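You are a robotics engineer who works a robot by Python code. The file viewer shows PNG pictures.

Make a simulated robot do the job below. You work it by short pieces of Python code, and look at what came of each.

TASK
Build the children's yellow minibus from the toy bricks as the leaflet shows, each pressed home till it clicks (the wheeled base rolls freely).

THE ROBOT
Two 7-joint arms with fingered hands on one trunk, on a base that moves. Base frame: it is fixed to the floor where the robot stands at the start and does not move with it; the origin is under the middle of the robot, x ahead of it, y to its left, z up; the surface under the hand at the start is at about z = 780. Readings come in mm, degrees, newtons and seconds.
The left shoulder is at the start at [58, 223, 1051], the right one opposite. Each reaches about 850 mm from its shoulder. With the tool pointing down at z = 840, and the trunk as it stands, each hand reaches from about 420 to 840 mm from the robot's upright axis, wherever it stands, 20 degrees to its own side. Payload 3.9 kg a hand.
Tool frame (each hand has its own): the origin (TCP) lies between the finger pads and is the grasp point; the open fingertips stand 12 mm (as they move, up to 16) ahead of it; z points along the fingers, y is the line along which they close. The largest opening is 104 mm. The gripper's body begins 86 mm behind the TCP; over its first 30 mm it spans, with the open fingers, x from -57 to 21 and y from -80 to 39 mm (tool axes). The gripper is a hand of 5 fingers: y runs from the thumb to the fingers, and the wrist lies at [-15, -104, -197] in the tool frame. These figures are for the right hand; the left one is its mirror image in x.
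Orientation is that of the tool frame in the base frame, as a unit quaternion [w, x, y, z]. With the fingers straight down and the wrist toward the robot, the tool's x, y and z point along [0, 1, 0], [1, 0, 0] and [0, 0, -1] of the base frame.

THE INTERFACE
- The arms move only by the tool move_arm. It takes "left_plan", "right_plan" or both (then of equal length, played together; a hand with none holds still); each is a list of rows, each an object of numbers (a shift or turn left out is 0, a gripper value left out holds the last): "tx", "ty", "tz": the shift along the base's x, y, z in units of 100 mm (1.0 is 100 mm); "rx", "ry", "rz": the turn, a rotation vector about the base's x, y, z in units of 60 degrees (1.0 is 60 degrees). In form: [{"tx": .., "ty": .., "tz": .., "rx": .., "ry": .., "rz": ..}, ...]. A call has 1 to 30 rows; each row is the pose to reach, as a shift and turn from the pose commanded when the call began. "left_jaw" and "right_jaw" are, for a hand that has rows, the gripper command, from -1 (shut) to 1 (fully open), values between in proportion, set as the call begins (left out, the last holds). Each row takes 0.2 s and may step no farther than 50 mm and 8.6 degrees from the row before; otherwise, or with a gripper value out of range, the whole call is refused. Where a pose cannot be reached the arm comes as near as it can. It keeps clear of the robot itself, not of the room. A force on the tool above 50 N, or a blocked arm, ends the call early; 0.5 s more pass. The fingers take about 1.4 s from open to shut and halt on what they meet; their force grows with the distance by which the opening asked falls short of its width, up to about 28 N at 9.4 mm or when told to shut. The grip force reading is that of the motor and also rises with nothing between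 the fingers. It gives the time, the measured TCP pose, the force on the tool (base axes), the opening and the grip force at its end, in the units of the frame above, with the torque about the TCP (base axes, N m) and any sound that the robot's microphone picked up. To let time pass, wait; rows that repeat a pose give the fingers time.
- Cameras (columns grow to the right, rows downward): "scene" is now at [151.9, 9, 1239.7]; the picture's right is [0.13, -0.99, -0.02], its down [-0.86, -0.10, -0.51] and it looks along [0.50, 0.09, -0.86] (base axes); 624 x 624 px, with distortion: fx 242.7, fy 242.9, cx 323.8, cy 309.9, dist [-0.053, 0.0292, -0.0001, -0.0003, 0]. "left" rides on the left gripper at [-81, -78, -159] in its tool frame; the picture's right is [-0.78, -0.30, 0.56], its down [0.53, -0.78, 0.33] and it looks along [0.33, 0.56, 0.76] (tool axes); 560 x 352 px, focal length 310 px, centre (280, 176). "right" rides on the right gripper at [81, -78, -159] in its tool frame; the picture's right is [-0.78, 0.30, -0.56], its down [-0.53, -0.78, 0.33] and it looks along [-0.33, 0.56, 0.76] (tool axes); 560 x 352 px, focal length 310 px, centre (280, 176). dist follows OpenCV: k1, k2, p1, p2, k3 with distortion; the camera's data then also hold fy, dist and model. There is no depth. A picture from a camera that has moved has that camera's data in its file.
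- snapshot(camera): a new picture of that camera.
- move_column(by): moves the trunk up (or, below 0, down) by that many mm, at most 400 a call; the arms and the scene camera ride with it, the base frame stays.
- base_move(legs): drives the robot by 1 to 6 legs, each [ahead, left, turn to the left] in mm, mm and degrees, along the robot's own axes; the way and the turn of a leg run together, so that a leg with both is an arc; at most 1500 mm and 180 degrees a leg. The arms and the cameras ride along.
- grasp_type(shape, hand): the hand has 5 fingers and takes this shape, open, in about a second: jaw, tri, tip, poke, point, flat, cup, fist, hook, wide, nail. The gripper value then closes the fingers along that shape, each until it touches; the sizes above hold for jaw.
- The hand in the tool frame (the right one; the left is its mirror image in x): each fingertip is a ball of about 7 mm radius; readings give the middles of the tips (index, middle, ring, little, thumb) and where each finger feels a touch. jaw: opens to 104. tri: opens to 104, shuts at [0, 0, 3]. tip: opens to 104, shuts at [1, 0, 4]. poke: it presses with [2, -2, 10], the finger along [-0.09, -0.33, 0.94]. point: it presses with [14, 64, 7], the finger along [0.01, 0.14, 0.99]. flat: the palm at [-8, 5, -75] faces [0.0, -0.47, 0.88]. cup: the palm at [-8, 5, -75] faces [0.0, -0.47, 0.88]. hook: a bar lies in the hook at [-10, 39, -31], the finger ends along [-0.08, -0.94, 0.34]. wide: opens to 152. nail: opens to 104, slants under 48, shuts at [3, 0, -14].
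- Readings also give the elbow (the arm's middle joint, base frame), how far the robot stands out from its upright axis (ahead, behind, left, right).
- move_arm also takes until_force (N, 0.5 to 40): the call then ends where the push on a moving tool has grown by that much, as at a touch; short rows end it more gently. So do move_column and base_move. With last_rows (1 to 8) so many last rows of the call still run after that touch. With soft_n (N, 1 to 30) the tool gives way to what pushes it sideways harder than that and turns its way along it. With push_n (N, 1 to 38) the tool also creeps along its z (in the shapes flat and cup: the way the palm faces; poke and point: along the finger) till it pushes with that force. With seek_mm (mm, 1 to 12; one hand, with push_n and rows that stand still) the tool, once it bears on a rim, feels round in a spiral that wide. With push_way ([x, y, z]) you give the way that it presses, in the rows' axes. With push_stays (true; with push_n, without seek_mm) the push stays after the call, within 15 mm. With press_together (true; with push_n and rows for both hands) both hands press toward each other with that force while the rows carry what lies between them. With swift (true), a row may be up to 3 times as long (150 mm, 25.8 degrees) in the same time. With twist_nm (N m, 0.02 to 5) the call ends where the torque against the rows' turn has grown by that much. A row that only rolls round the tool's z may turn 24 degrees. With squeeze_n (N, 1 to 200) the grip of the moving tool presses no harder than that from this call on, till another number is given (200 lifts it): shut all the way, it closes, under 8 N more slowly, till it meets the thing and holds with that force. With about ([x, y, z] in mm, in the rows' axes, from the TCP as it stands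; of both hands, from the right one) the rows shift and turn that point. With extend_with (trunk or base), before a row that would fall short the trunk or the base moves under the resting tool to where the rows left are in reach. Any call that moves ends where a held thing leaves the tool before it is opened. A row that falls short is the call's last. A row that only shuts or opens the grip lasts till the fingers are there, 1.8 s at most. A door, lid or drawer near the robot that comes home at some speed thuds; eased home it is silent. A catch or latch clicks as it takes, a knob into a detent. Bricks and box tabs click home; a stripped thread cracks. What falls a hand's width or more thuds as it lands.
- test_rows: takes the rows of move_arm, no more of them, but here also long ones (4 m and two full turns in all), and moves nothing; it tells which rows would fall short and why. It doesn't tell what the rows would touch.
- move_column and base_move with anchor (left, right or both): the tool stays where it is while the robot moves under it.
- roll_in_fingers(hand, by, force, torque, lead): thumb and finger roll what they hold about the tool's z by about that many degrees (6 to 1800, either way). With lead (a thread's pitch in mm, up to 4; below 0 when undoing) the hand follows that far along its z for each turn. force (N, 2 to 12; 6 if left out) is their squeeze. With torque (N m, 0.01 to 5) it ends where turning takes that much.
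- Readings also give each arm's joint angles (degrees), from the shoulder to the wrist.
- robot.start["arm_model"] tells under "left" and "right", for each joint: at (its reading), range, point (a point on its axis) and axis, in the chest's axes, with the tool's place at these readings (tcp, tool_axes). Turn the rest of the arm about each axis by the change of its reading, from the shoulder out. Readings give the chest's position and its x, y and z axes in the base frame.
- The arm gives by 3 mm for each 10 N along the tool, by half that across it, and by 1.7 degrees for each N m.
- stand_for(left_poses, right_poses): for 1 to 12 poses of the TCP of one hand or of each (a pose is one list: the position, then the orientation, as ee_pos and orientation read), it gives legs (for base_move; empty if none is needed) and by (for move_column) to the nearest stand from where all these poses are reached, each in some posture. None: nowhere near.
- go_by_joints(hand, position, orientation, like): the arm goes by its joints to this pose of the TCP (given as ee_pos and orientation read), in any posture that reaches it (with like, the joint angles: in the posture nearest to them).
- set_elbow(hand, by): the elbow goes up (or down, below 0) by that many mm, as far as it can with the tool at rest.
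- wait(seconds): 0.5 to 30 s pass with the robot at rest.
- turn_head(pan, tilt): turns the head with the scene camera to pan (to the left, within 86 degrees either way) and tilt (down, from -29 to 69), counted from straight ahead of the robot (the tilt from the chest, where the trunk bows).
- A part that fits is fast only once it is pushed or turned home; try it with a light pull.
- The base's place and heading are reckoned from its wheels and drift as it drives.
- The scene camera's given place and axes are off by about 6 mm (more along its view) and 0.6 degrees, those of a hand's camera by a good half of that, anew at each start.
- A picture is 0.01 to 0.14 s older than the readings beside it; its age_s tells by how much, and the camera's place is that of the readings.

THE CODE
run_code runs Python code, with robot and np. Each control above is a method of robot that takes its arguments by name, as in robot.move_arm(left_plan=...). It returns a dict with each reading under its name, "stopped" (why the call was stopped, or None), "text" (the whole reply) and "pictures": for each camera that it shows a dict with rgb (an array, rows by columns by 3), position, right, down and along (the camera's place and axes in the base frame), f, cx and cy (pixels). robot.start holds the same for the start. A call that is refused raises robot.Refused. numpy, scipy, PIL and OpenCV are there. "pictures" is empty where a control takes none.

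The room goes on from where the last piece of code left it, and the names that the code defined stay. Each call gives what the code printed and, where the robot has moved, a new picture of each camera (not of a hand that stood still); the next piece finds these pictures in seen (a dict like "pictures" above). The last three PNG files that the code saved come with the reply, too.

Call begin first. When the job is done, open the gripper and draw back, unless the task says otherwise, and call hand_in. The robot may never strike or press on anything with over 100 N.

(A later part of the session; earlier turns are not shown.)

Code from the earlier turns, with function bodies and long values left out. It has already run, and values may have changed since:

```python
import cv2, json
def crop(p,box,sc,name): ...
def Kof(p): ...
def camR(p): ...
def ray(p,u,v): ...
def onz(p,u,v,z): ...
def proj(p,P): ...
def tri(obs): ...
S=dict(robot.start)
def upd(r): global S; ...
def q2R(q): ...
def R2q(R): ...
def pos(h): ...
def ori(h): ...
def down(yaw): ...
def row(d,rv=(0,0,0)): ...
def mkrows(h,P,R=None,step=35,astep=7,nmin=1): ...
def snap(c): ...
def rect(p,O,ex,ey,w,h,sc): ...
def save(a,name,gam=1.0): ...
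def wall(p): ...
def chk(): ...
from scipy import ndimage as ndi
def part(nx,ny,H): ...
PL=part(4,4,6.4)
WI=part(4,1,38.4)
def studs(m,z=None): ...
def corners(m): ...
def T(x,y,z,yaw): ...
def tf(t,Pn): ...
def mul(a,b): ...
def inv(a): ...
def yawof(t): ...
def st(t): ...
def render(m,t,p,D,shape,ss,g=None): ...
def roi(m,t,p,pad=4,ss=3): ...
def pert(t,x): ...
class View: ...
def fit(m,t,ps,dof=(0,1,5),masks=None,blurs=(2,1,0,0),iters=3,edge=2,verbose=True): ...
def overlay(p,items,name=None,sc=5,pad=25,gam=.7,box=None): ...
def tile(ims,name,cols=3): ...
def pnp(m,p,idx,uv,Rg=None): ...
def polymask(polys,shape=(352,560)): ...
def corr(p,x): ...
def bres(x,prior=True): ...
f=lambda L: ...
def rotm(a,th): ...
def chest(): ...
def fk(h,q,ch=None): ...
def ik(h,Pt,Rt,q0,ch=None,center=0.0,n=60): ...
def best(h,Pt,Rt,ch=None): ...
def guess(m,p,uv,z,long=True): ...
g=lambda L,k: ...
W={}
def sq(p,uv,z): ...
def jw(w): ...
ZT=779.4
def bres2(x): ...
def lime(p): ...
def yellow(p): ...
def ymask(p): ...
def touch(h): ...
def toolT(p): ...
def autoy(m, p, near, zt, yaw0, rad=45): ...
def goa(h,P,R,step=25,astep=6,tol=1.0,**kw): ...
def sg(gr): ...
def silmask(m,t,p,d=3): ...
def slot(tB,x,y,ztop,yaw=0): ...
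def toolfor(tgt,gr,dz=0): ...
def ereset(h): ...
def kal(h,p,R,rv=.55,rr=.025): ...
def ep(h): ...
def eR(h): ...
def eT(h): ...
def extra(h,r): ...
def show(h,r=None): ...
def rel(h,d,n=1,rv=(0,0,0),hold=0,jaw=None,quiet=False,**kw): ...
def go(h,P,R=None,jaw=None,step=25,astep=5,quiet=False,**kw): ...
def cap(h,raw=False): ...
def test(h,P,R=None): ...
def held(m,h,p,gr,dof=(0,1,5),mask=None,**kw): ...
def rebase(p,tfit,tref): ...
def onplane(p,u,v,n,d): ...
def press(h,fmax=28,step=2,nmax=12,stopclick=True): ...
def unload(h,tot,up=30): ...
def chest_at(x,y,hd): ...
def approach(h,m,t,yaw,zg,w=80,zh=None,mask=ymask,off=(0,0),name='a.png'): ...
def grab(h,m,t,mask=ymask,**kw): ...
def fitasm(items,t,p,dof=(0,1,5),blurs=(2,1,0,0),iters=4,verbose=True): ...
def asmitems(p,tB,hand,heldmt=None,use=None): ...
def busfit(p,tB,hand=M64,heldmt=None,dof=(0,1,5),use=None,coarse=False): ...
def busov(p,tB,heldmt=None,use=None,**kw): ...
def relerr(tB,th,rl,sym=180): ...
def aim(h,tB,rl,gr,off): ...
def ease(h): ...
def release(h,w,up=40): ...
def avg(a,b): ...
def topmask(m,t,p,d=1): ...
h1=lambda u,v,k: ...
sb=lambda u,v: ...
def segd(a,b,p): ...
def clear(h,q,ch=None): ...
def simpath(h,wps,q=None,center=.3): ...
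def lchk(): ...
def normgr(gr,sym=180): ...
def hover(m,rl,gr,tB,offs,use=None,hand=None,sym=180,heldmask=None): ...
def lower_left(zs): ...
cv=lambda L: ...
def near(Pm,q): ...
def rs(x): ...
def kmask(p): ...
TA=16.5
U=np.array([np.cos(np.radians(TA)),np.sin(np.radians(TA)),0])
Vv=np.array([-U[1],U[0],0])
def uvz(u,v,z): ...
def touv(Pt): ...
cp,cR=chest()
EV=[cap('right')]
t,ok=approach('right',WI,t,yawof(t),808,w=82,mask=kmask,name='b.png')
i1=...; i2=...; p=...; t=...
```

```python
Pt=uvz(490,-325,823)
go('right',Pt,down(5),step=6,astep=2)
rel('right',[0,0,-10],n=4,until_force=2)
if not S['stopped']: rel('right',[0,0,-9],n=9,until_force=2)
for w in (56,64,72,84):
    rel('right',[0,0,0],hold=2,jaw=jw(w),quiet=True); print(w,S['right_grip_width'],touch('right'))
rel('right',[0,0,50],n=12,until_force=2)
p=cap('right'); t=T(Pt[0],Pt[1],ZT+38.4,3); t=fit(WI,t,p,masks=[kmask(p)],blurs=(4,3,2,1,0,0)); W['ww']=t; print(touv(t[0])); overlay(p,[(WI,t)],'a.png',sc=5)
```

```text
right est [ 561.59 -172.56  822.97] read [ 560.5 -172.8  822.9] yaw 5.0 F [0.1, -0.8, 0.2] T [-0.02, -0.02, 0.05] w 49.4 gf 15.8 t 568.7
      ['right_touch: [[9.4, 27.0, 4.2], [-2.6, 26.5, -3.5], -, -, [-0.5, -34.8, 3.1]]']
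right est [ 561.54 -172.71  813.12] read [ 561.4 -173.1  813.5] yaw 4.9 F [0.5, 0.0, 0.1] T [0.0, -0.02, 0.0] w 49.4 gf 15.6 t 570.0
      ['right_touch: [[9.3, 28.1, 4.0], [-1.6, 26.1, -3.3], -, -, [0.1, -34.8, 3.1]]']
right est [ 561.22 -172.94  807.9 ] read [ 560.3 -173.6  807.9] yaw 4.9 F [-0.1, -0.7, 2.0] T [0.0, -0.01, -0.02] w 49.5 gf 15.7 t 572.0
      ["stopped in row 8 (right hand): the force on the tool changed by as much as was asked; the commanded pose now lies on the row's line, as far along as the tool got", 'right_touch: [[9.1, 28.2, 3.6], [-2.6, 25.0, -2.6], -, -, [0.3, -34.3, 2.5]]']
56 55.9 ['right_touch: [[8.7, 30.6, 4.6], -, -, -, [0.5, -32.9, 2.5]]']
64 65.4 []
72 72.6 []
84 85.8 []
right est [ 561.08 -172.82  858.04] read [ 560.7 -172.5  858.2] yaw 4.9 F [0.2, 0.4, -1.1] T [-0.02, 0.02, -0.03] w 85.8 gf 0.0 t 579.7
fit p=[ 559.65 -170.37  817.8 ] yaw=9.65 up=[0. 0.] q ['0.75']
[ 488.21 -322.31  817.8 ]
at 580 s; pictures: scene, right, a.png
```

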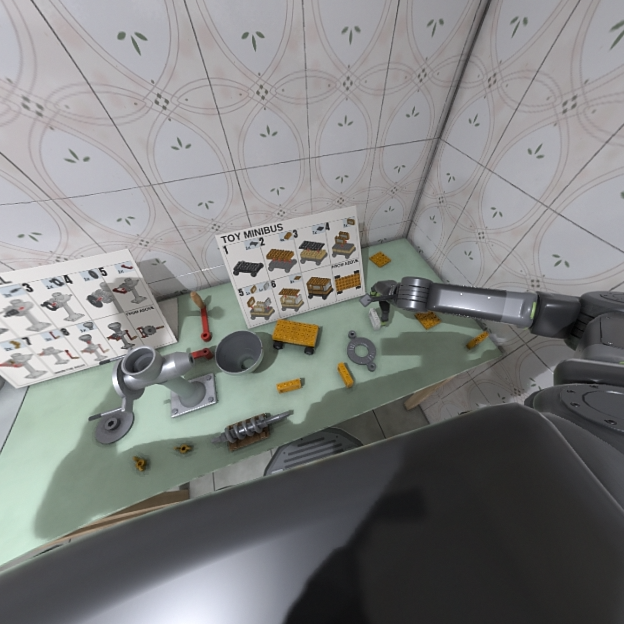

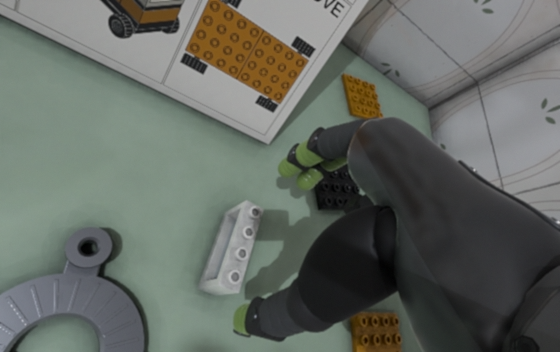

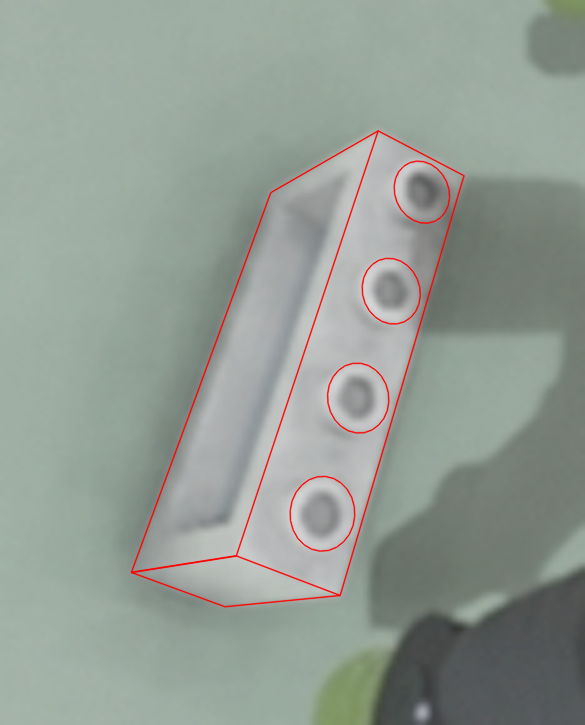

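```python
def cage(t,yaw,mask,w=76):
    t,ok=approach('right',PL,t,yaw,795,w=w,mask=mask,name='b.png')
    rel('right',[0,0,-6],n=8,until_force=2,quiet=True); z0=ep('right')[2]
    rel('right',[0,0,.5],n=1,quiet=True)
    rel('right',[0,0,0],hold=4,jaw=jw(58),squeeze_n=3)
    p=cap('right'); t=fit(PL,t,p,masks=[mask(p)]); g_=normgr(mul(inv(toolT(p)),t),90); print(sg(g_)); return t,g_
def slide(t,g_,u,v,yawT,mask,step=6,m=PL):
    z=ep('right')[2]; R=down(TA+yawT); Pt=uvz(u,v,z)
    r=go('right',Pt,R,step=step,astep=1.5,until_force=6)
    p=cap('right'); t2=mul(toolT(p),g_); t=T(t2[0][0],t2[0][1],t[0][2],yawof(t2))
    t=fit(m,t,p,masks=[mask(p)],blurs=(3,2,1,0,0)); g_=mul(inv(toolT(p)),t); print('   ',sg(g_),'uv',touv(t[0]),'%.1f'%(yawof(t)-TA))
    return t,g_,overlay(p,[(m,t)],sc=3,gam=.5,pad=40)
t=W['bp2']
go('right',[640,-230,860],down(25),step=12)
go('right',np.r_[t[0][:2],840],down(yawof(t)+180),step=10)
t,g_=cage(t,yawof(t)+180,kmask)
t,g_,i1=slide(t,g_,570,-434,0,kmask,step=3)
t,g_,i2=slide(t,g_,520,-418,-12,kmask,step=4)
tile([i1,i2],'a.png')
```

```text
right est [ 640.23 -230.09  860.54] read [ 640.5 -230.2  861.1] yaw 25.0 F [-0.9, 0.2, 0.1] T [0.0, 0.02, 0.03] w 85.8 gf 0.1 t 582.0
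right est [ 696.19 -248.96  839.92] read [ 696.5 -248.7  839.8] yaw 34.4 F [0.1, -0.6, 0.8] T [0.0, 0.01, 0.02] w 85.8 gf 0.1 t 583.9
right est [ 695.95 -249.3   814.02] read [ 695.9 -249.7  813.3] yaw 34.4 F [0.7, 0.0, -0.1] T [0.0, 0.02, 0.02] w 75.4 gf 0.0 t 587.7
fit p=[ 696.39 -248.8   785.8 ] yaw=-145.55 up=[ 0. -0.] q ['0.93']
right est [ 696.41 -248.65  795.13] read [ 696.5 -248.1  795.6] yaw 34.5 F [-0.5, -1.3, 0.7] T [-0.01, 0.0, 0.0] w 75.4 gf 0.0 t 589.8
fit p=[ 696.64 -249.2   785.8 ] yaw=-145.61 up=[ 0. -0.] q ['0.90']
in tool: p=[-0.54 -0.12  9.41] xaxis=[ 0. -1. -0.] up=[-0.05  0.13]
right est [ 696.31 -248.52  791.8 ] read [ 695.9 -247.8  791.8] yaw 34.4 F [-0.7, -0.1, 0.3] T [0.0, -0.04, -0.01] w 75.9 gf 0.0 t 592.0
      ["stopped in row 8 (right hand): the force on the tool changed by as much as was asked; the commanded pose now lies on the row's line, as far along as the tool got", 'right_touch: [-, [-11.5, 45.9, 11.7], -, -, -]']
right est [ 696.21 -248.38  792.12] read [ 696.1 -247.6  792. ] yaw 34.4 F [0.2, -0.5, 1.9] T [-0.02, -0.02, -0.01] w 60.4 gf 3.0 t 594.0
      ['right_touch: [[8.4, 32.6, 5.8], [-9.7, 33.0, 8.2], -, -, [-0.1, -32.8, 6.6]]']
fit p=[ 696.43 -248.86  785.8 ] yaw=-145.63 up=[ 0. -0.] q ['0.90']
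in tool: p=[-0.54 -0.13  6.36] xaxis=[-0.    1.    0.01] up=[-0.11  0.28]
right est [ 670.21 -254.29  792.33] read [ 671.1 -254.4  792.6] yaw 16.6 F [0.2, 0.2, 1.0] T [-0.01, 0.03, 0.01] w 59.5 gf 2.9 t 596.8
      ['right_touch: [[9.4, 31.8, 5.7], [-8.8, 31.6, 6.7], -, -, [-0.2, -30.4, 6.0]]']
fit p=[ 670.73 -255.03  785.8 ] yaw=16.55 up=[0. 0.] q ['0.90']
    in tool: p=[-0.64  0.25  6.64] xaxis=[-0.  1.  0.] up=[-0.05  0.03] uv [ 570.67 -435.03  785.8 ] 0.1
right est [ 617.43 -253.23  792.53] read [ 617.7 -253.5  792.7] yaw 4.5 F [0.4, -0.1, 1.9] T [-0.03, 0.0, -0.01] w 59.7 gf 3.0 t 600.2
      ['right_touch: [[8.5, 32.2, 7.1], [-9.0, 32.8, 7.1], -, -, [0.1, -31.3, 6.8]]']
fit p=[ 617.52 -253.85  785.8 ] yaw=4.23 up=[0. 0.] q ['0.88']
    in tool: p=[-0.32  0.21  6.6 ] xaxis=[-0.01  1.   -0.  ] up=[-0.15 -0.03] uv [ 519.99 -418.78  785.8 ] -12.3
at 600 s; pictures: scene, right, b.png, a.png
```

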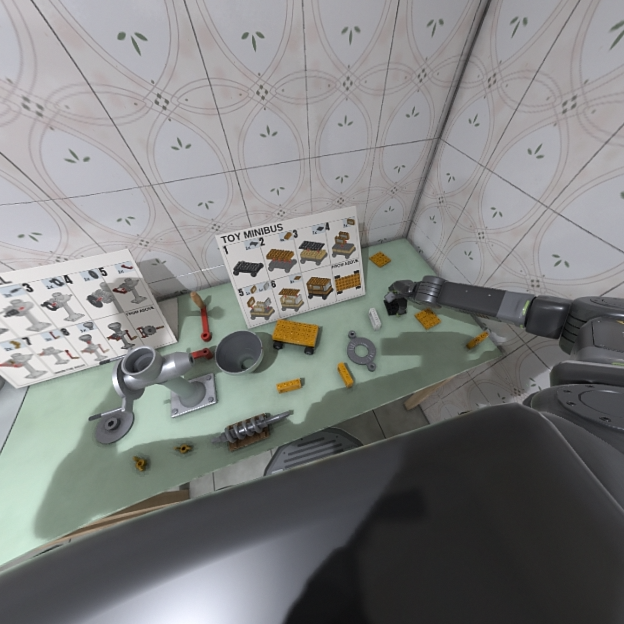

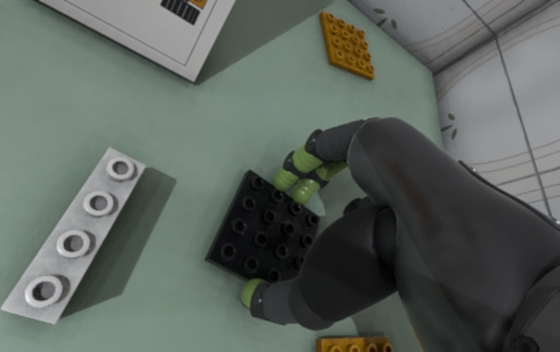

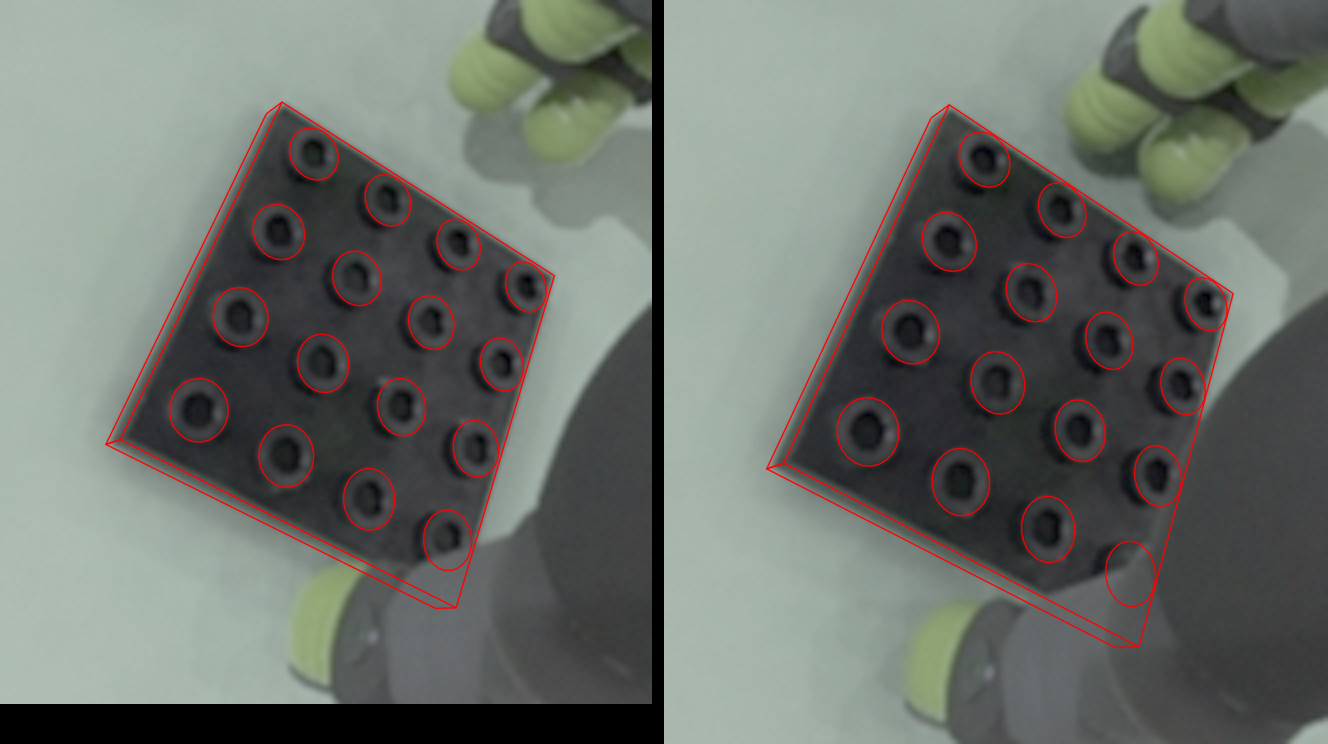

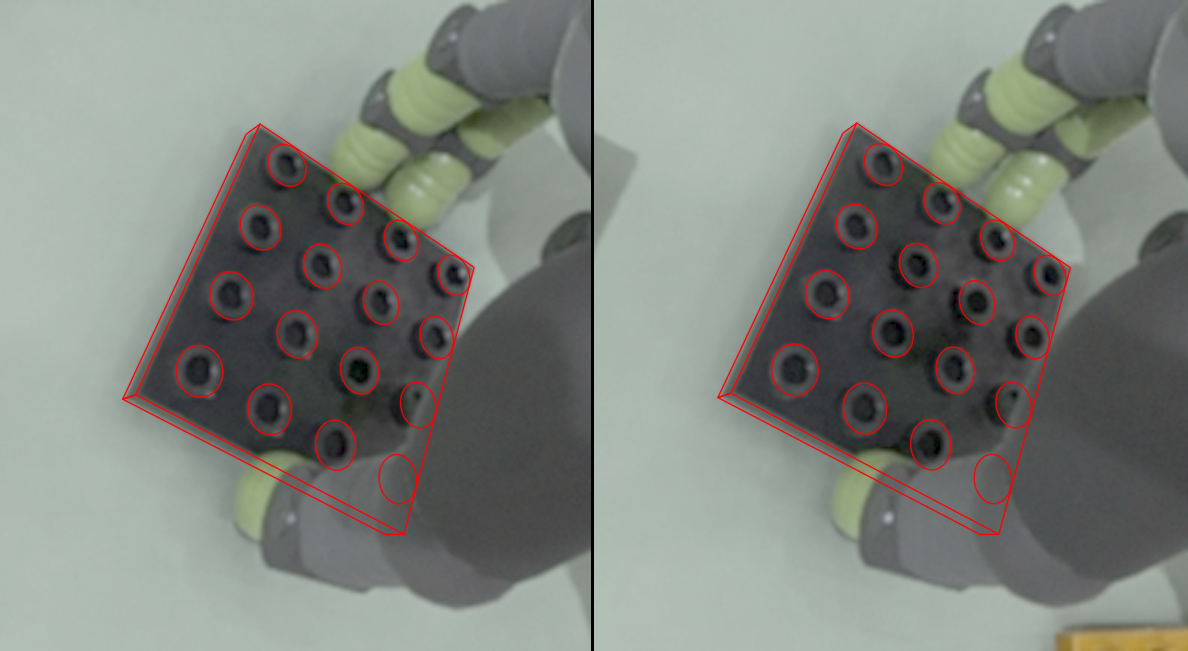

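```python
t,g_,i1=slide(t,g_,450,-403,-5,kmask,step=5)
t,g_,i1=slide(t,g_,370,-400,0,kmask,step=5); chk()
print(test('right',uvz(245,-400,792),down(TA)))
t,g_,i2=slide(t,g_,288,-400,0,kmask,step=5); chk(); print(S['right_joint angles'])
p=cap('right')
def topview(p,u0,u1,v0,v1,z=ZT,sc=6,t=None,name='a.png',gam=.6):
    im=rect(p,uvz(u0,v1,z),-Vv,U,v1-v0,u1-u0,sc); im=np.ascontiguousarray((255*(im/255.)**gam).astype('u1'))
    for u in range(int(np.ceil(u0/10)*10),int(u1),10):
        y=int((u1-u)*sc); cv2.line(im,(0,y),(25,y),(255,0,0),1); cv2.putText(im,str(u),(28,y+4),0,.45,(255,0,0),1)
    if name: save(im,name)
    return im
topview(p,215,335,-440,-290)
```

```text
right est [ 546.11 -258.79  792.6 ] read [ 546.5 -259.2  793. ] yaw 11.5 F [0.8, -0.4, 1.7] T [-0.01, -0.02, 0.02] w 59.2 gf 2.2 t 603.6
      ['right_touch: [[9.0, 31.4, 6.8], [-8.7, 32.2, 8.0], -, -, [-0.3, -31.0, 6.9]]']
fit p=[ 546.14 -259.42  785.8 ] yaw=11.21 up=[0. 0.] q ['0.88']
    in tool: p=[-0.69  0.25  6.98] xaxis=[-0.01  1.   -0.  ] up=[-0.03 -0.21] uv [ 449.97 -403.85  785.8 ] -5.3
right est [ 468.08 -278.39  793.09] read [ 467.5 -278.3  793.7] yaw 16.5 F [0.9, -0.6, 1.9] T [0.0, 0.01, -0.01] w 57.9 gf 0.3 t 607.2
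      ['right_touch: [[8.6, 32.2, 7.4], [-7.1, 32.2, 7.2], -, -, [-0.4, -32.2, 7.2]]']
fit p=[ 467.64 -279.03  785.8 ] yaw=16.00 up=[0. 0.] q ['0.77']
    in tool: p=[-0.52 -0.04  7.29] xaxis=[-0.01  1.    0.  ] up=[-0.04  0.04] uv [ 369.14 -400.36  785.8 ] -0.5
  elbow [234.0, -497.1, 1198.1] wall 101
every row is in reach
right est [ 389.63 -301.55  792.96] read [ 389.4 -301.2  792.7] yaw 16.5 F [-0.7, 0.3, 1.5] T [0.01, -0.02, 0.02] w 57.9 gf 0.6 t 611.1
      ['right_touch: [[10.3, 32.4, 7.2], [-7.4, 31.8, 7.0], -, -, [-0.6, -31.6, 7.9]]']
fit p=[ 389.77 -302.    785.8 ] yaw=15.92 up=[0. 0.] q ['0.77']
    in tool: p=[-0.58 -0.02  7.18] xaxis=[-0.01  1.    0.  ] up=[-0.06  0.08] uv [ 287.95 -400.26  785.8 ] -0.6
  elbow [215.6, -503.3, 1235.8] wall 100
[6.9, 87.5, -72.5, 119.1, -25.0, -31.2, 107.1]
at 611 s; pictures: scene, right, a.png
```

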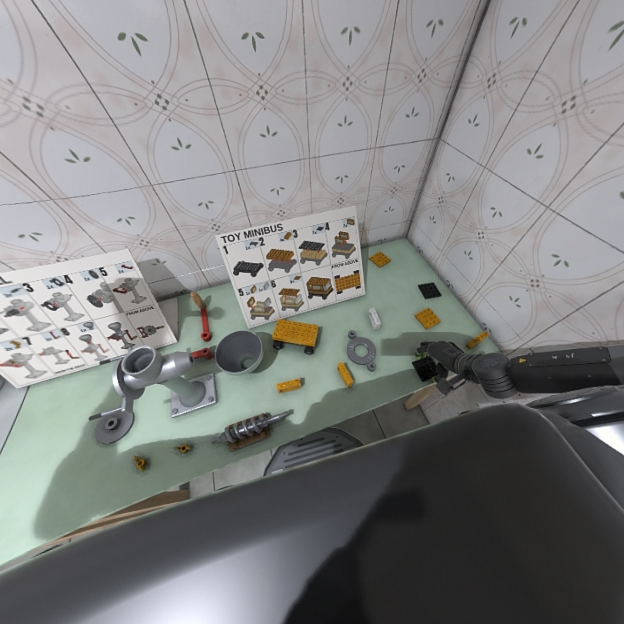

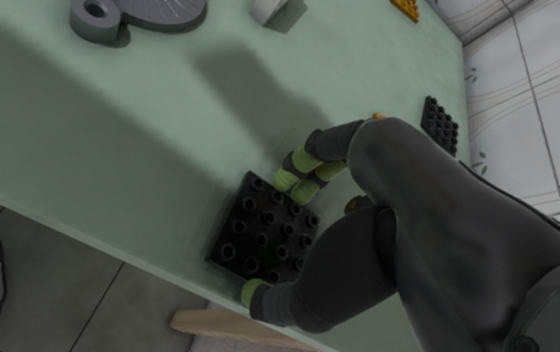

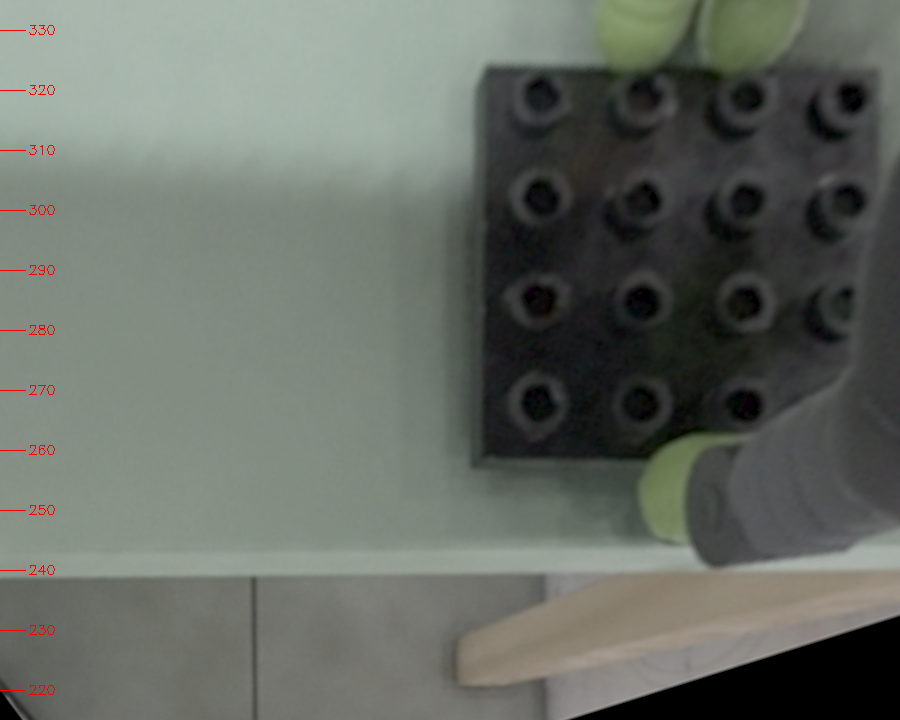

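```python
UE=244.0
def pushout(t,mask,ue,inside=7.5):
    v=touv(ep('right'))[1]
    rel('right',[0,0,0],hold=3,jaw=jw(70),quiet=True); ims=[]
    p=cap('right'); t=fit(PL,t,p,masks=[mask(p)])
    for k in range(5):
        ut=touv(t[0])[0]; rem=ut-(ue+inside); print('   to go %.1f'%rem)
        if rem<.8: break
        gap=(touv(ep('right'))[0]+S['right_fingertips'][0][1]-5.0)-(ut+32)
        d=rem-6 if rem>15 else rem
        if k==0: d=min(d,22)+max(gap,0)
        u_before=touv(ep('right'))[0]
        rel('right',-U*d,n=int(np.ceil(d/2.5)),until_force=5,quiet=True)
        p=cap('right'); t=(t[0]-U*(d-(max(gap,0) if k==0 else 0)),t[1]); t=fit(PL,t,p,masks=[mask(p)],blurs=(3,2,1,0,0),edge=-1); print('   uv',touv(t[0]),'%.1f'%(yawof(t)-TA),touch('right'))
    return t,p
t,p=pushout(t,kmask,UE)
tile([topview(p,200,310,-450,-330,name=None),overlay(p,[(PL,t)],sc=4,gam=.5)],'a.png')
```

```text
fit p=[ 390.26 -302.22  785.8 ] yaw=15.90 up=[0. 0.] q ['0.80']
   to go 36.8
fit p=[ 367.26 -308.34  785.8 ] yaw=14.44 up=[0. 0.] q ['0.80']
   uv [ 264.56 -399.95  785.8 ] -2.1 []
   to go 13.1
fit p=[ 355.01 -312.09  785.8 ] yaw=14.64 up=[0. 0.] q ['0.81']
   uv [ 251.75 -400.07  785.8 ] -1.9 []
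   to go 0.2
at 618 s; pictures: scene, right, a.png
```

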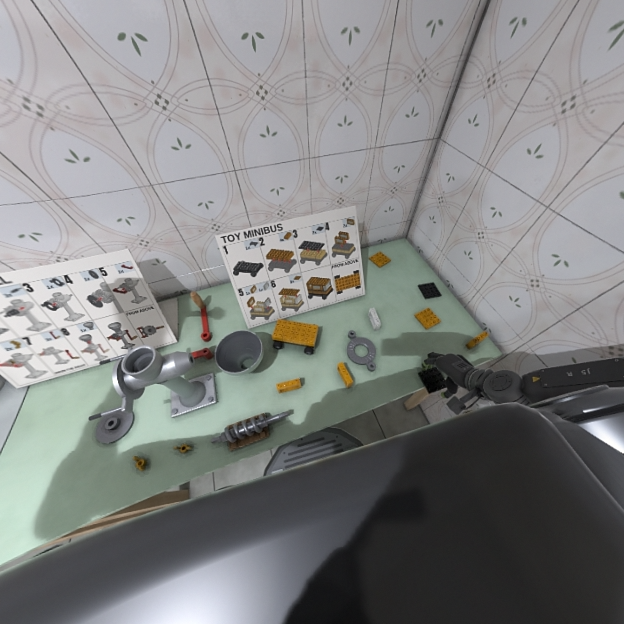

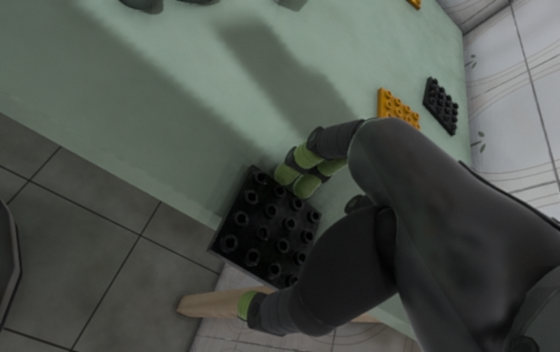

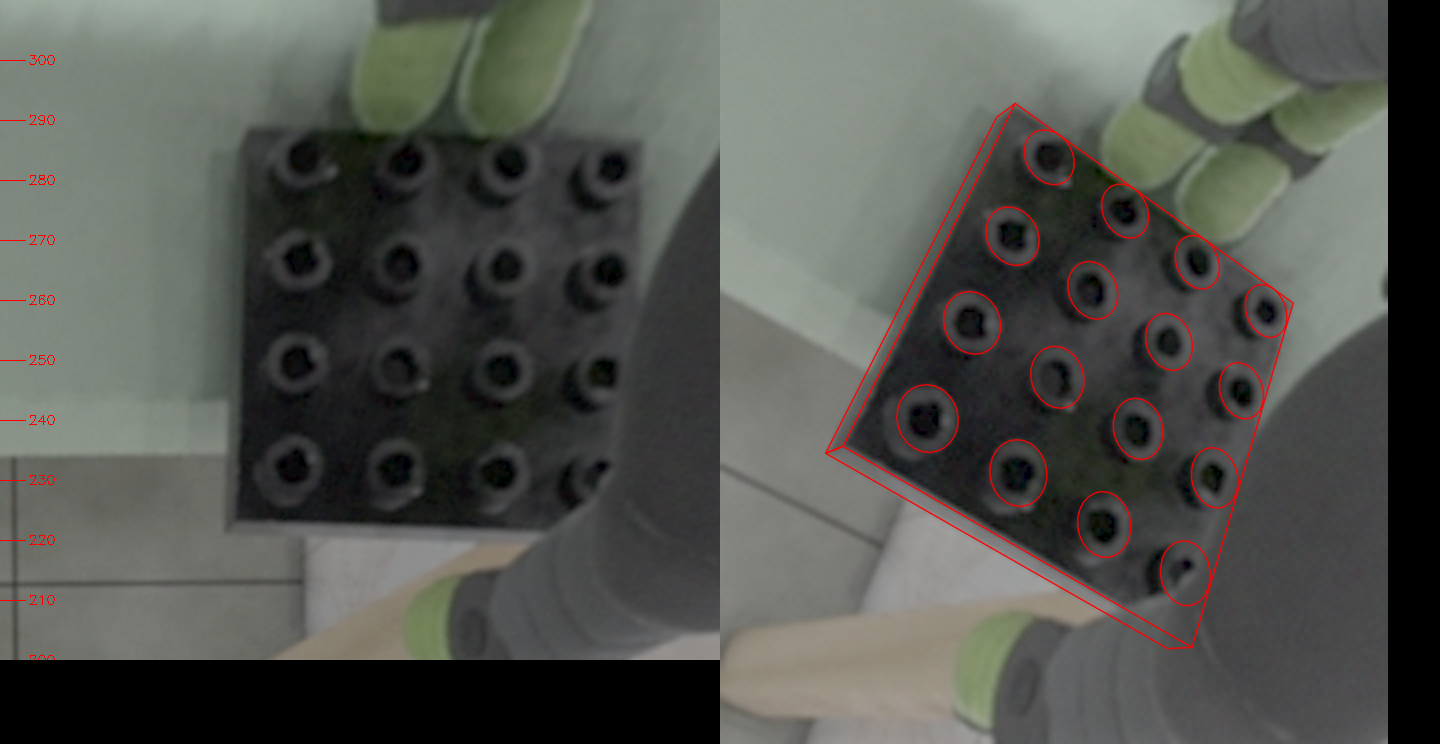

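```python
rel('right',-U*1.5,n=3,rv=[0,0,2.2],about=[float(x) for x in U*37+[0,0,-4]]); ereset('right')
p=cap('right'); t=fit(PL,t,p,masks=[kmask(p)],edge=-1); print(touv(t[0]),yawof(t)-TA); topview(p,200,310,-450,-330)
rel('right',U*3,n=2,quiet=True); rel('right',[0,0,14],n=7,quiet=True); rel('right',[0,0,40],n=7)
for yw in (106.5,-73.5):
    print(yw,test('right',uvz(229,-400,850),down(yw)))
    q,e,mg,el=best('right',uvz(229,-400,787),down(yw)); print(q.round(),e,mg,el.round())
print(S['right_joint angles'])
```

```text
right est [ 349.58 -313.91  792.41] read [ 350.7 -314.7  792. ] yaw 18.7 F [-0.2, 0.6, -0.2] T [-0.01, 0.0, -0.01] w 68.4 gf 0.0 t 619.1
      ['right_touch: [-, [-13.7, 42.4, 11.5], -, -, -]']
fit p=[ 353.59 -312.16  785.8 ] yaw=15.16 up=[0. 0.] q ['0.81']
[ 250.37 -399.73  785.8 ] -1.3359951993908155
right est [ 352.79 -314.05  846.2 ] read [ 352.2 -314.2  846.3] yaw 18.7 F [-0.6, 0.1, 0.3] T [-0.01, 0.01, 0.0] w 68.8 gf 0.0 t 623.5
106.5 every row is in reach
[ -19.   84.  -32.  101.  123.  -45. -114.] 4.0171613703062374e-13 40.562177321830234 [ 202. -507. 1214.]
-73.5 every row is in reach
[-31.   2.  13. 126. -28. -87.  76.] 2.3071986200945284e-13 17.855259440510466 [ -13. -236.  973.]
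[7.0, 100.6, -77.5, 129.8, -36.0, -31.3, 117.9]
at 624 s; pictures: scene, right, a.png
```

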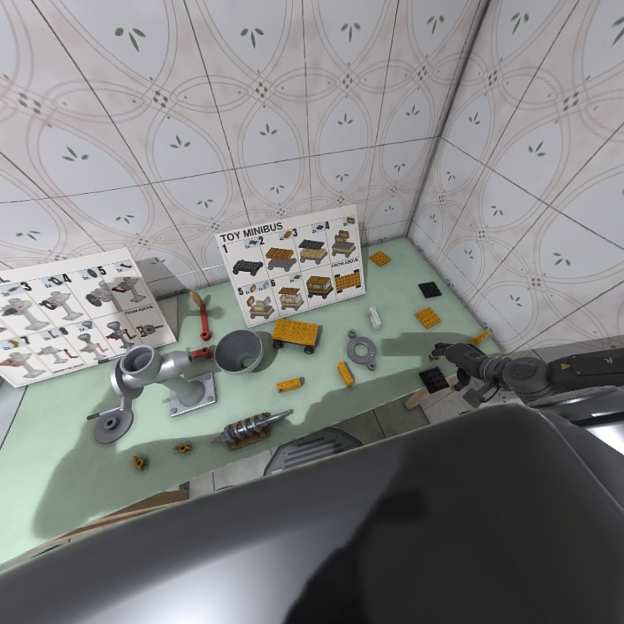

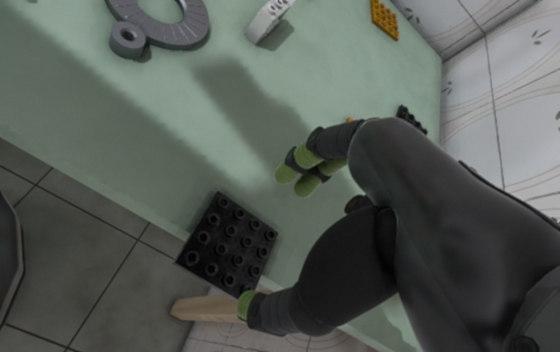

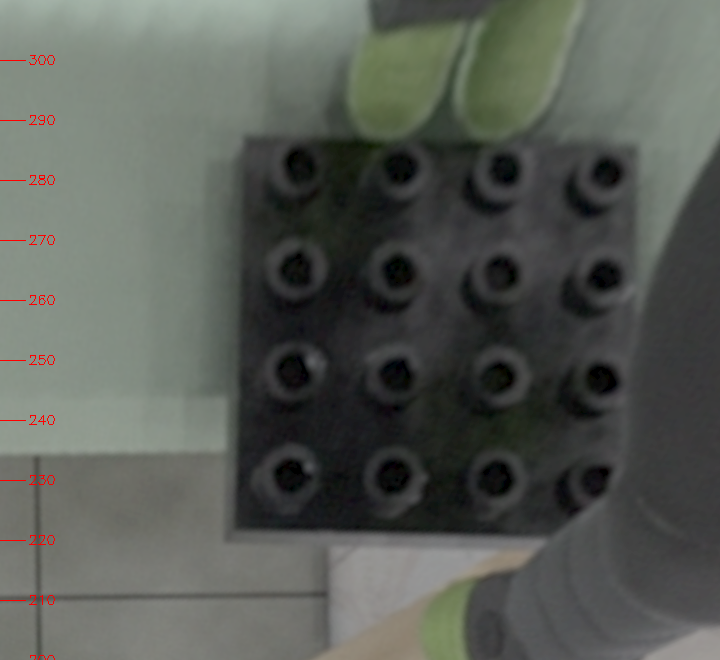

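```python
go('right',uvz(250,-400,860),down(60),step=10,astep=4,jaw=jw(78)); chk()
go('right',uvz(232,-400,850),down(105.2),step=10,astep=4); chk(); print(S['right_joint angles'])
def edge_u(p,v0=-350,v1=-310):
    im=rect(p,uvz(225,v1,ZT),-Vv,U,v1-v0,40,8).astype(float).mean((1,2)); us=265-(np.arange(len(im))+.5)/8
    d=np.abs(ndi.gaussian_filter1d(im,3,order=1)); pk=[i for i in range(1,len(d)-1) if d[i]>d[i-1] and d[i]>=d[i+1] and d[i]>.12*d.max()]
    return [(round(us[i],1),round(d[i],2)) for i in pk]
p=cap('right'); t=fit(PL,t,p,masks=[kmask(p)],edge=-1); print(touv(t[0]),yawof(t)-TA,edge_u(p))
tile([topview(p,200,310,-450,-300,name=None),overlay(p,[(PL,t)],sc=4,gam=.5)],'a.png')
```

```text
right est [ 354.35 -312.02  860.49] read [ 355.  -311.7  860.8] yaw 59.9 F [0.0, 0.2, 0.1] T [-0.01, 0.0, 0.0] w 75.6 gf 0.0 t 626.4
  elbow [274.3, -474.8, 1353.3] wall 111
right est [ 335.33 -317.27  849.93] read [ 335.  -317.1  849.9] yaw 105.3 F [-0.2, 0.2, 0.1] T [0.03, 0.0, 0.0] w 75.6 gf 0.1 t 629.5
  elbow [389.8, -379.6, 1347.7] wall 169
[-64.4, 134.8, -26.1, 109.5, -135.1, -40.2, 169.4]
fit p=[ 353.6  -311.63  785.8 ] yaw=14.92 up=[0. 0.] q ['0.82']
[ 250.53 -399.23  785.8 ] -1.5822652530644703 [(np.float64(234.9), np.float64(2.38))]
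at 630 s; pictures: scene, right, a.png
```

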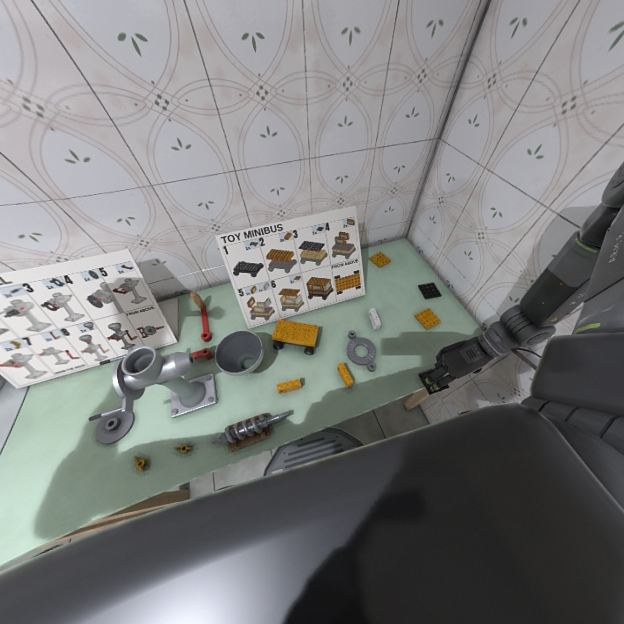

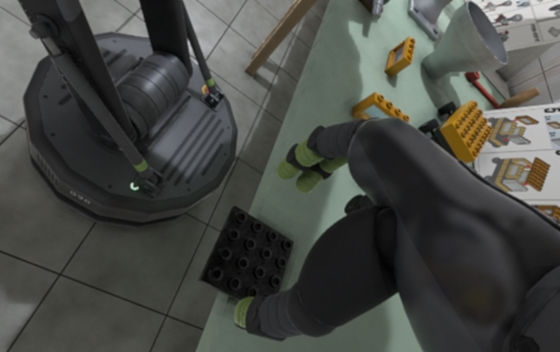

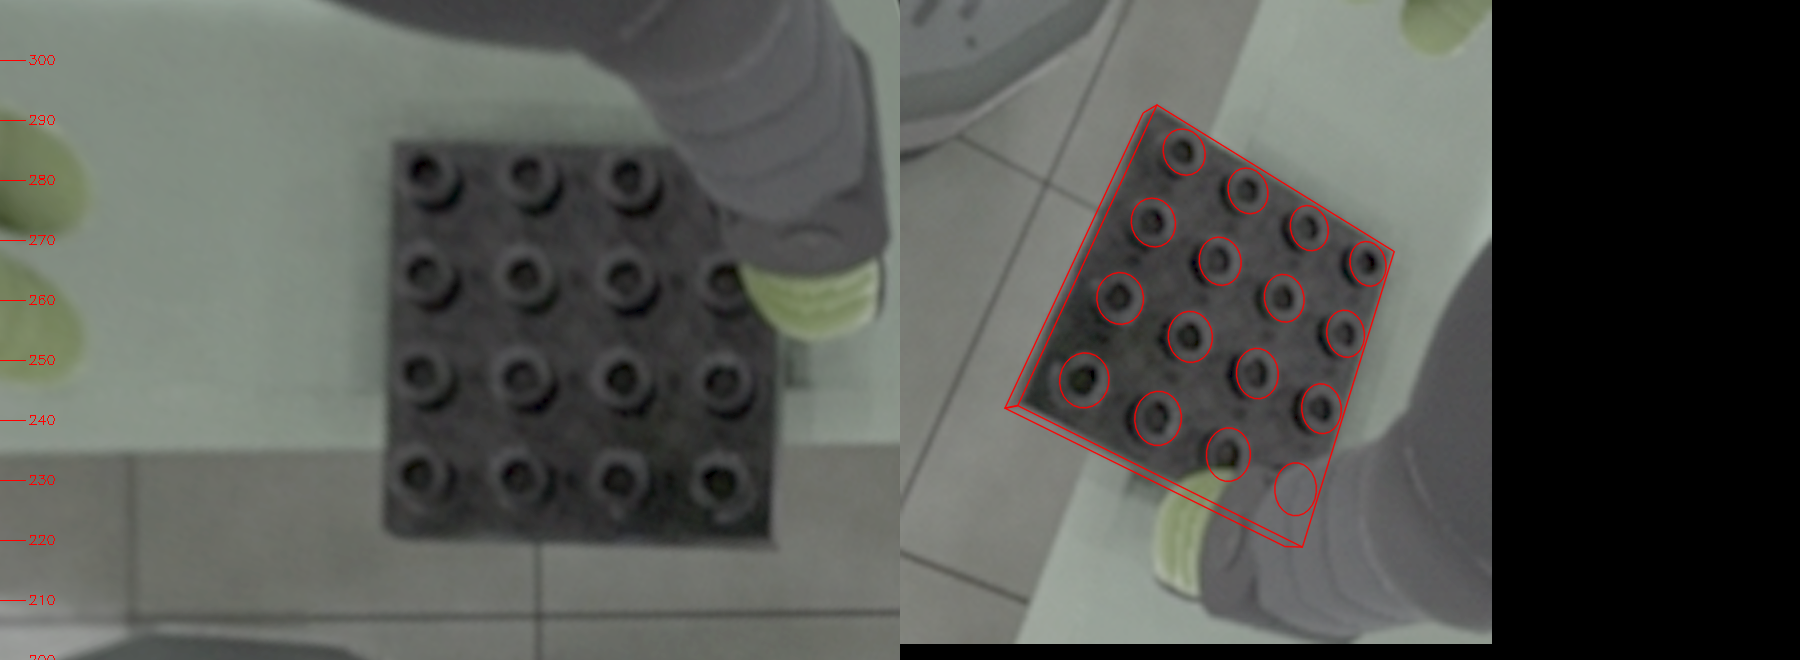

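```python
W['bp2']=t
go('right',uvz(260,-400,890),down(60),step=12,astep=4); print(S['right_joint angles'])
go('right',uvz(320,-390,900),down(16),step=12,astep=4); print(S['right_joint angles'])
go('right',uvz(450,-380,910),down(16),step=15,astep=4); print(S['right_joint angles']); chk()
go('right',uvz(420,-380,910),down(105),step=15,astep=4); print(S['right_joint angles']); chk()
print(test('right',uvz(232,-400,850),down(105)))
go('right',uvz(232,-400,860),down(105),step=12,astep=4); print(S['right_joint angles']); chk()
print(test('right',uvz(230,-400,786),down(105)))
```

```text
right est [ 362.3  -310.56  889.46] read [ 362.  -311.   889.2] yaw 60.1 F [0.2, -0.3, 0.4] T [-0.02, -0.03, 0.02] w 75.6 gf 0.0 t 632.4
[-42.9, 126.3, -38.8, 122.1, -102.7, -33.4, 170.9]
right est [ 418.5  -282.6   900.97] read [ 418.9 -282.4  901.4] yaw 15.8 F [0.3, 0.1, 0.9] T [0.01, -0.04, -0.01] w 75.6 gf 0.0 t 635.3
[-44.4, 125.1, -25.6, 133.4, -31.2, -40.7, 144.7]
right est [ 539.62 -236.85  909.83] read [ 539.8 -237.1  909.7] yaw 16.2 F [-1.1, -0.1, 0.5] T [-0.01, 0.01, 0.01] w 75.6 gf 0.1 t 638.2
[-53.4, 133.3, -1.7, 118.3, -7.3, -27.2, 136.4]
  elbow [374.4, -386.2, 1383.9] wall 167
right est [ 510.6  -244.14  910.17] read [ 510.6 -244.   910.2] yaw 104.7 F [0.1, 0.0, 0.1] T [-0.01, 0.04, -0.03] w 75.6 gf 0.1 t 643.2
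[-65.4, 119.1, 22.5, 91.1, -22.4, 48.0, 67.0]
  elbow [350.8, -432.1, 1316.9] wall 130
every row is in reach
right est [ 335.75 -318.28  859.6 ] read [ 335.6 -318.6  859.4] yaw 105.1 F [-0.5, -0.5, -0.1] T [0.0, 0.0, -0.01] w 75.6 gf 0.1 t 647.8
[-25.8, 103.9, -32.4, 110.9, -31.5, 36.3, 53.5]
  elbow [247.0, -493.6, 1317.8] wall 100
every row is in reach
at 648 s; pictures: scene, right
```

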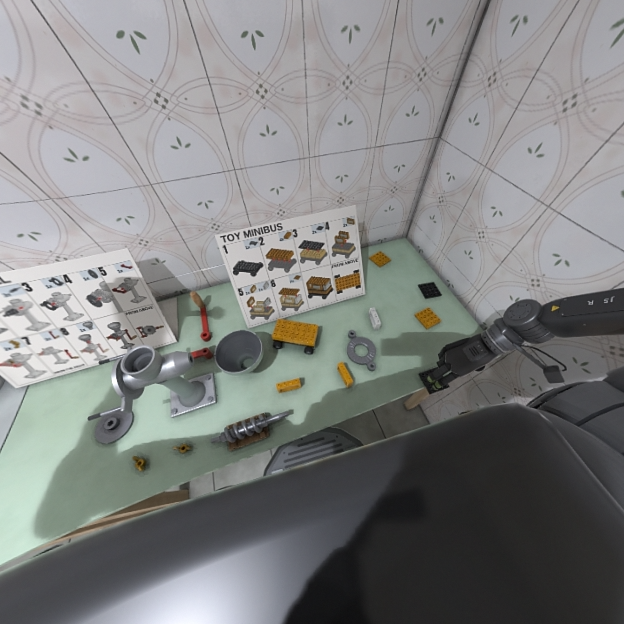

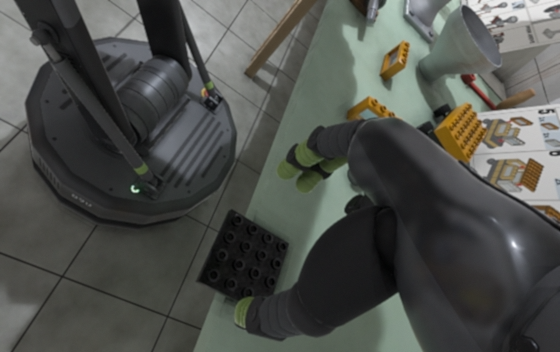

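```python
go('right',uvz(300,-370,930),down(100),step=15)
go('right',uvz(380,-280,980),down(90),step=15); print(S['right_joint angles'])
Pt=uvz(380,-280,980)
q,e,mg,el=ik('right',Pt,down(90),[40,70,-60,110,105,-50,-70],center=.6); print(q.round(),e,mg,el)
r=upd(robot.go_by_joints(hand='right',position=[float(x) for x in Pt],orientation=R2q(down(90)),like=[float(x) for x in q])); ereset('right'); show('right',r); print(S['right_joint angles']); chk()
go('right',uvz(300,-370,920),down(100),step=12); print(S['right_joint angles'])
go('right',uvz(232,-400,850),down(105),step=10,astep=4); print(S['right_joint angles']); chk()
print(test('right',uvz(230,-400,786),down(105)))
```

```text
right est [ 392.87 -269.78  930.41] read [ 393.  -270.   930.8] yaw 100.1 F [0.6, 0.4, 0.0] T [0.02, -0.02, -0.01] w 75.6 gf 0.1 t 649.7
right est [ 444.15 -159.99  979.73] read [ 444.4 -159.5  979.5] yaw 90.1 F [0.0, -1.0, -0.9] T [-0.02, 0.01, 0.0] w 75.6 gf 0.1 t 652.5
[-39.3, 126.3, 3.2, 121.3, -18.2, 22.5, 87.3]
[ 33.  79. -45. 121. 102. -58. -47.] 1.8478529241552184e-13 22.858766907407855 [ 255.9  -488.05 1206.87]
right est [ 444.1 -161.   979.4] read [ 444.1 -161.   979.4] yaw 89.9 F [-0.2, -0.3, 0.5] T [-0.01, -0.01, -0.01] w 75.7 gf 0.1 t 655.9
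[29.3, 77.7, -41.2, 121.2, 101.0, -58.3, -47.0]
  elbow [253.4, -487.9, 1205.5] wall 104
right est [ 391.76 -269.27  920.89] read [ 391.2 -269.1  921.4] yaw 99.9 F [-0.5, -0.6, 0.5] T [-0.01, 0.0, 0.0] w 75.7 gf 0.1 t 659.5
[15.5, 95.1, -49.5, 115.2, 124.6, -47.8, -90.7]
right est [ 336.38 -318.17  850.35] read [ 336.7 -318.7  850.7] yaw 105.0 F [-0.3, -0.2, -0.3] T [0.01, 0.02, -0.03] w 75.7 gf 0.0 t 662.1
[9.7, 95.2, -61.1, 109.0, 132.7, -41.8, -115.4]
  elbow [213.2, -509.1, 1282.0] wall 95
every row is in reach
at 662 s; pictures: scene, right
```

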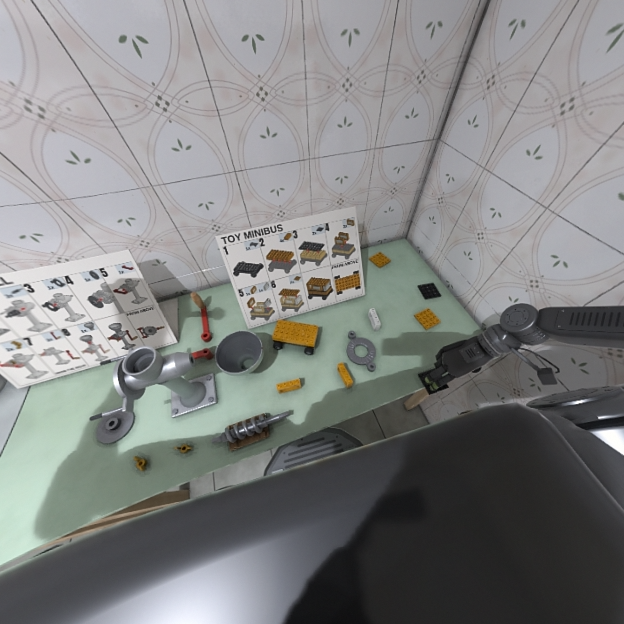

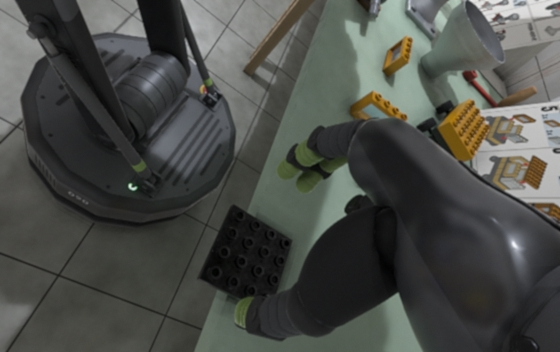

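```python
p=cap('right'); t=fit(PL,t,p,masks=[kmask(p)],edge=-1); print(touv(t[0]))
km=lambda p: kmask(p)
t,ok=approach('right',PL,t,yawof(t)+90,796,w=76,mask=kmask,off=(-21.5,0),name='b.png')
rel('right',[0,0,-9.5],n=10,until_force=1.8); print(S['right_fingertips'],touv(ep('right')))
p=cap('right'); t=fit(PL,t,p,masks=[kmask(p)],edge=-1); print(sg(mul(inv(toolT(p)),t))); overlay(p,[(PL,t)],'a.png',sc=6,gam=.5)
```

```text
fit p=[ 353.59 -311.71  785.8 ] yaw=14.90 up=[0. 0.] q ['0.82']
[ 250.5 -399.3  785.8]
right est [ 332.51 -317.45  814.27] read [ 331.7 -318.   814.2] yaw 104.9 F [0.1, 0.9, 0.2] T [0.01, 0.0, -0.01] w 75.7 gf 0.0 t 664.8
fit p=[ 354.07 -311.93  785.8 ] yaw=15.10 up=[0. 0.] q ['0.82']
right est [ 333.46 -317.31  795.98] read [ 334.  -316.5  795.9] yaw 105.1 F [0.6, -0.4, 0.5] T [0.03, 0.03, 0.0] w 75.7 gf 0.2 t 666.9
fit p=[ 353.98 -312.58  785.8 ] yaw=15.22 up=[0. 0.] q ['0.80']
in tool: p=[-20.91  -1.06  10.31] xaxis=[-1.  0.  0.] up=[-0.05 -0.12]
right est [ 333.68 -317.13  792.4 ] read [ 334.4 -317.7  792.4] yaw 105.1 F [0.1, 0.4, -0.2] T [0.01, -0.02, -0.01] w 76.4 gf 0.0 t 668.8
      ["stopped in row 7 (right hand): the force on the tool changed by as much as was asked; the commanded pose now lies on the row's line, as far along as the tool got"]
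[[8.7, 47.2, 4.2], [-8.2, 47.0, 4.0], [-24.5, -7.6, -55.6], [-37.2, -7.6, -62.5], [-0.1, -47.8, 3.2]] [ 229.87 -398.84  792.4 ]
fit p=[ 354.2  -311.22  785.8 ] yaw=15.18 up=[0. 0.] q ['0.73']
in tool: p=[-21.18   0.5    5.61] xaxis=[-1.  0.  0.] up=[-0.08 -0.22]
at 669 s; pictures: scene, right, b.png, a.png
```

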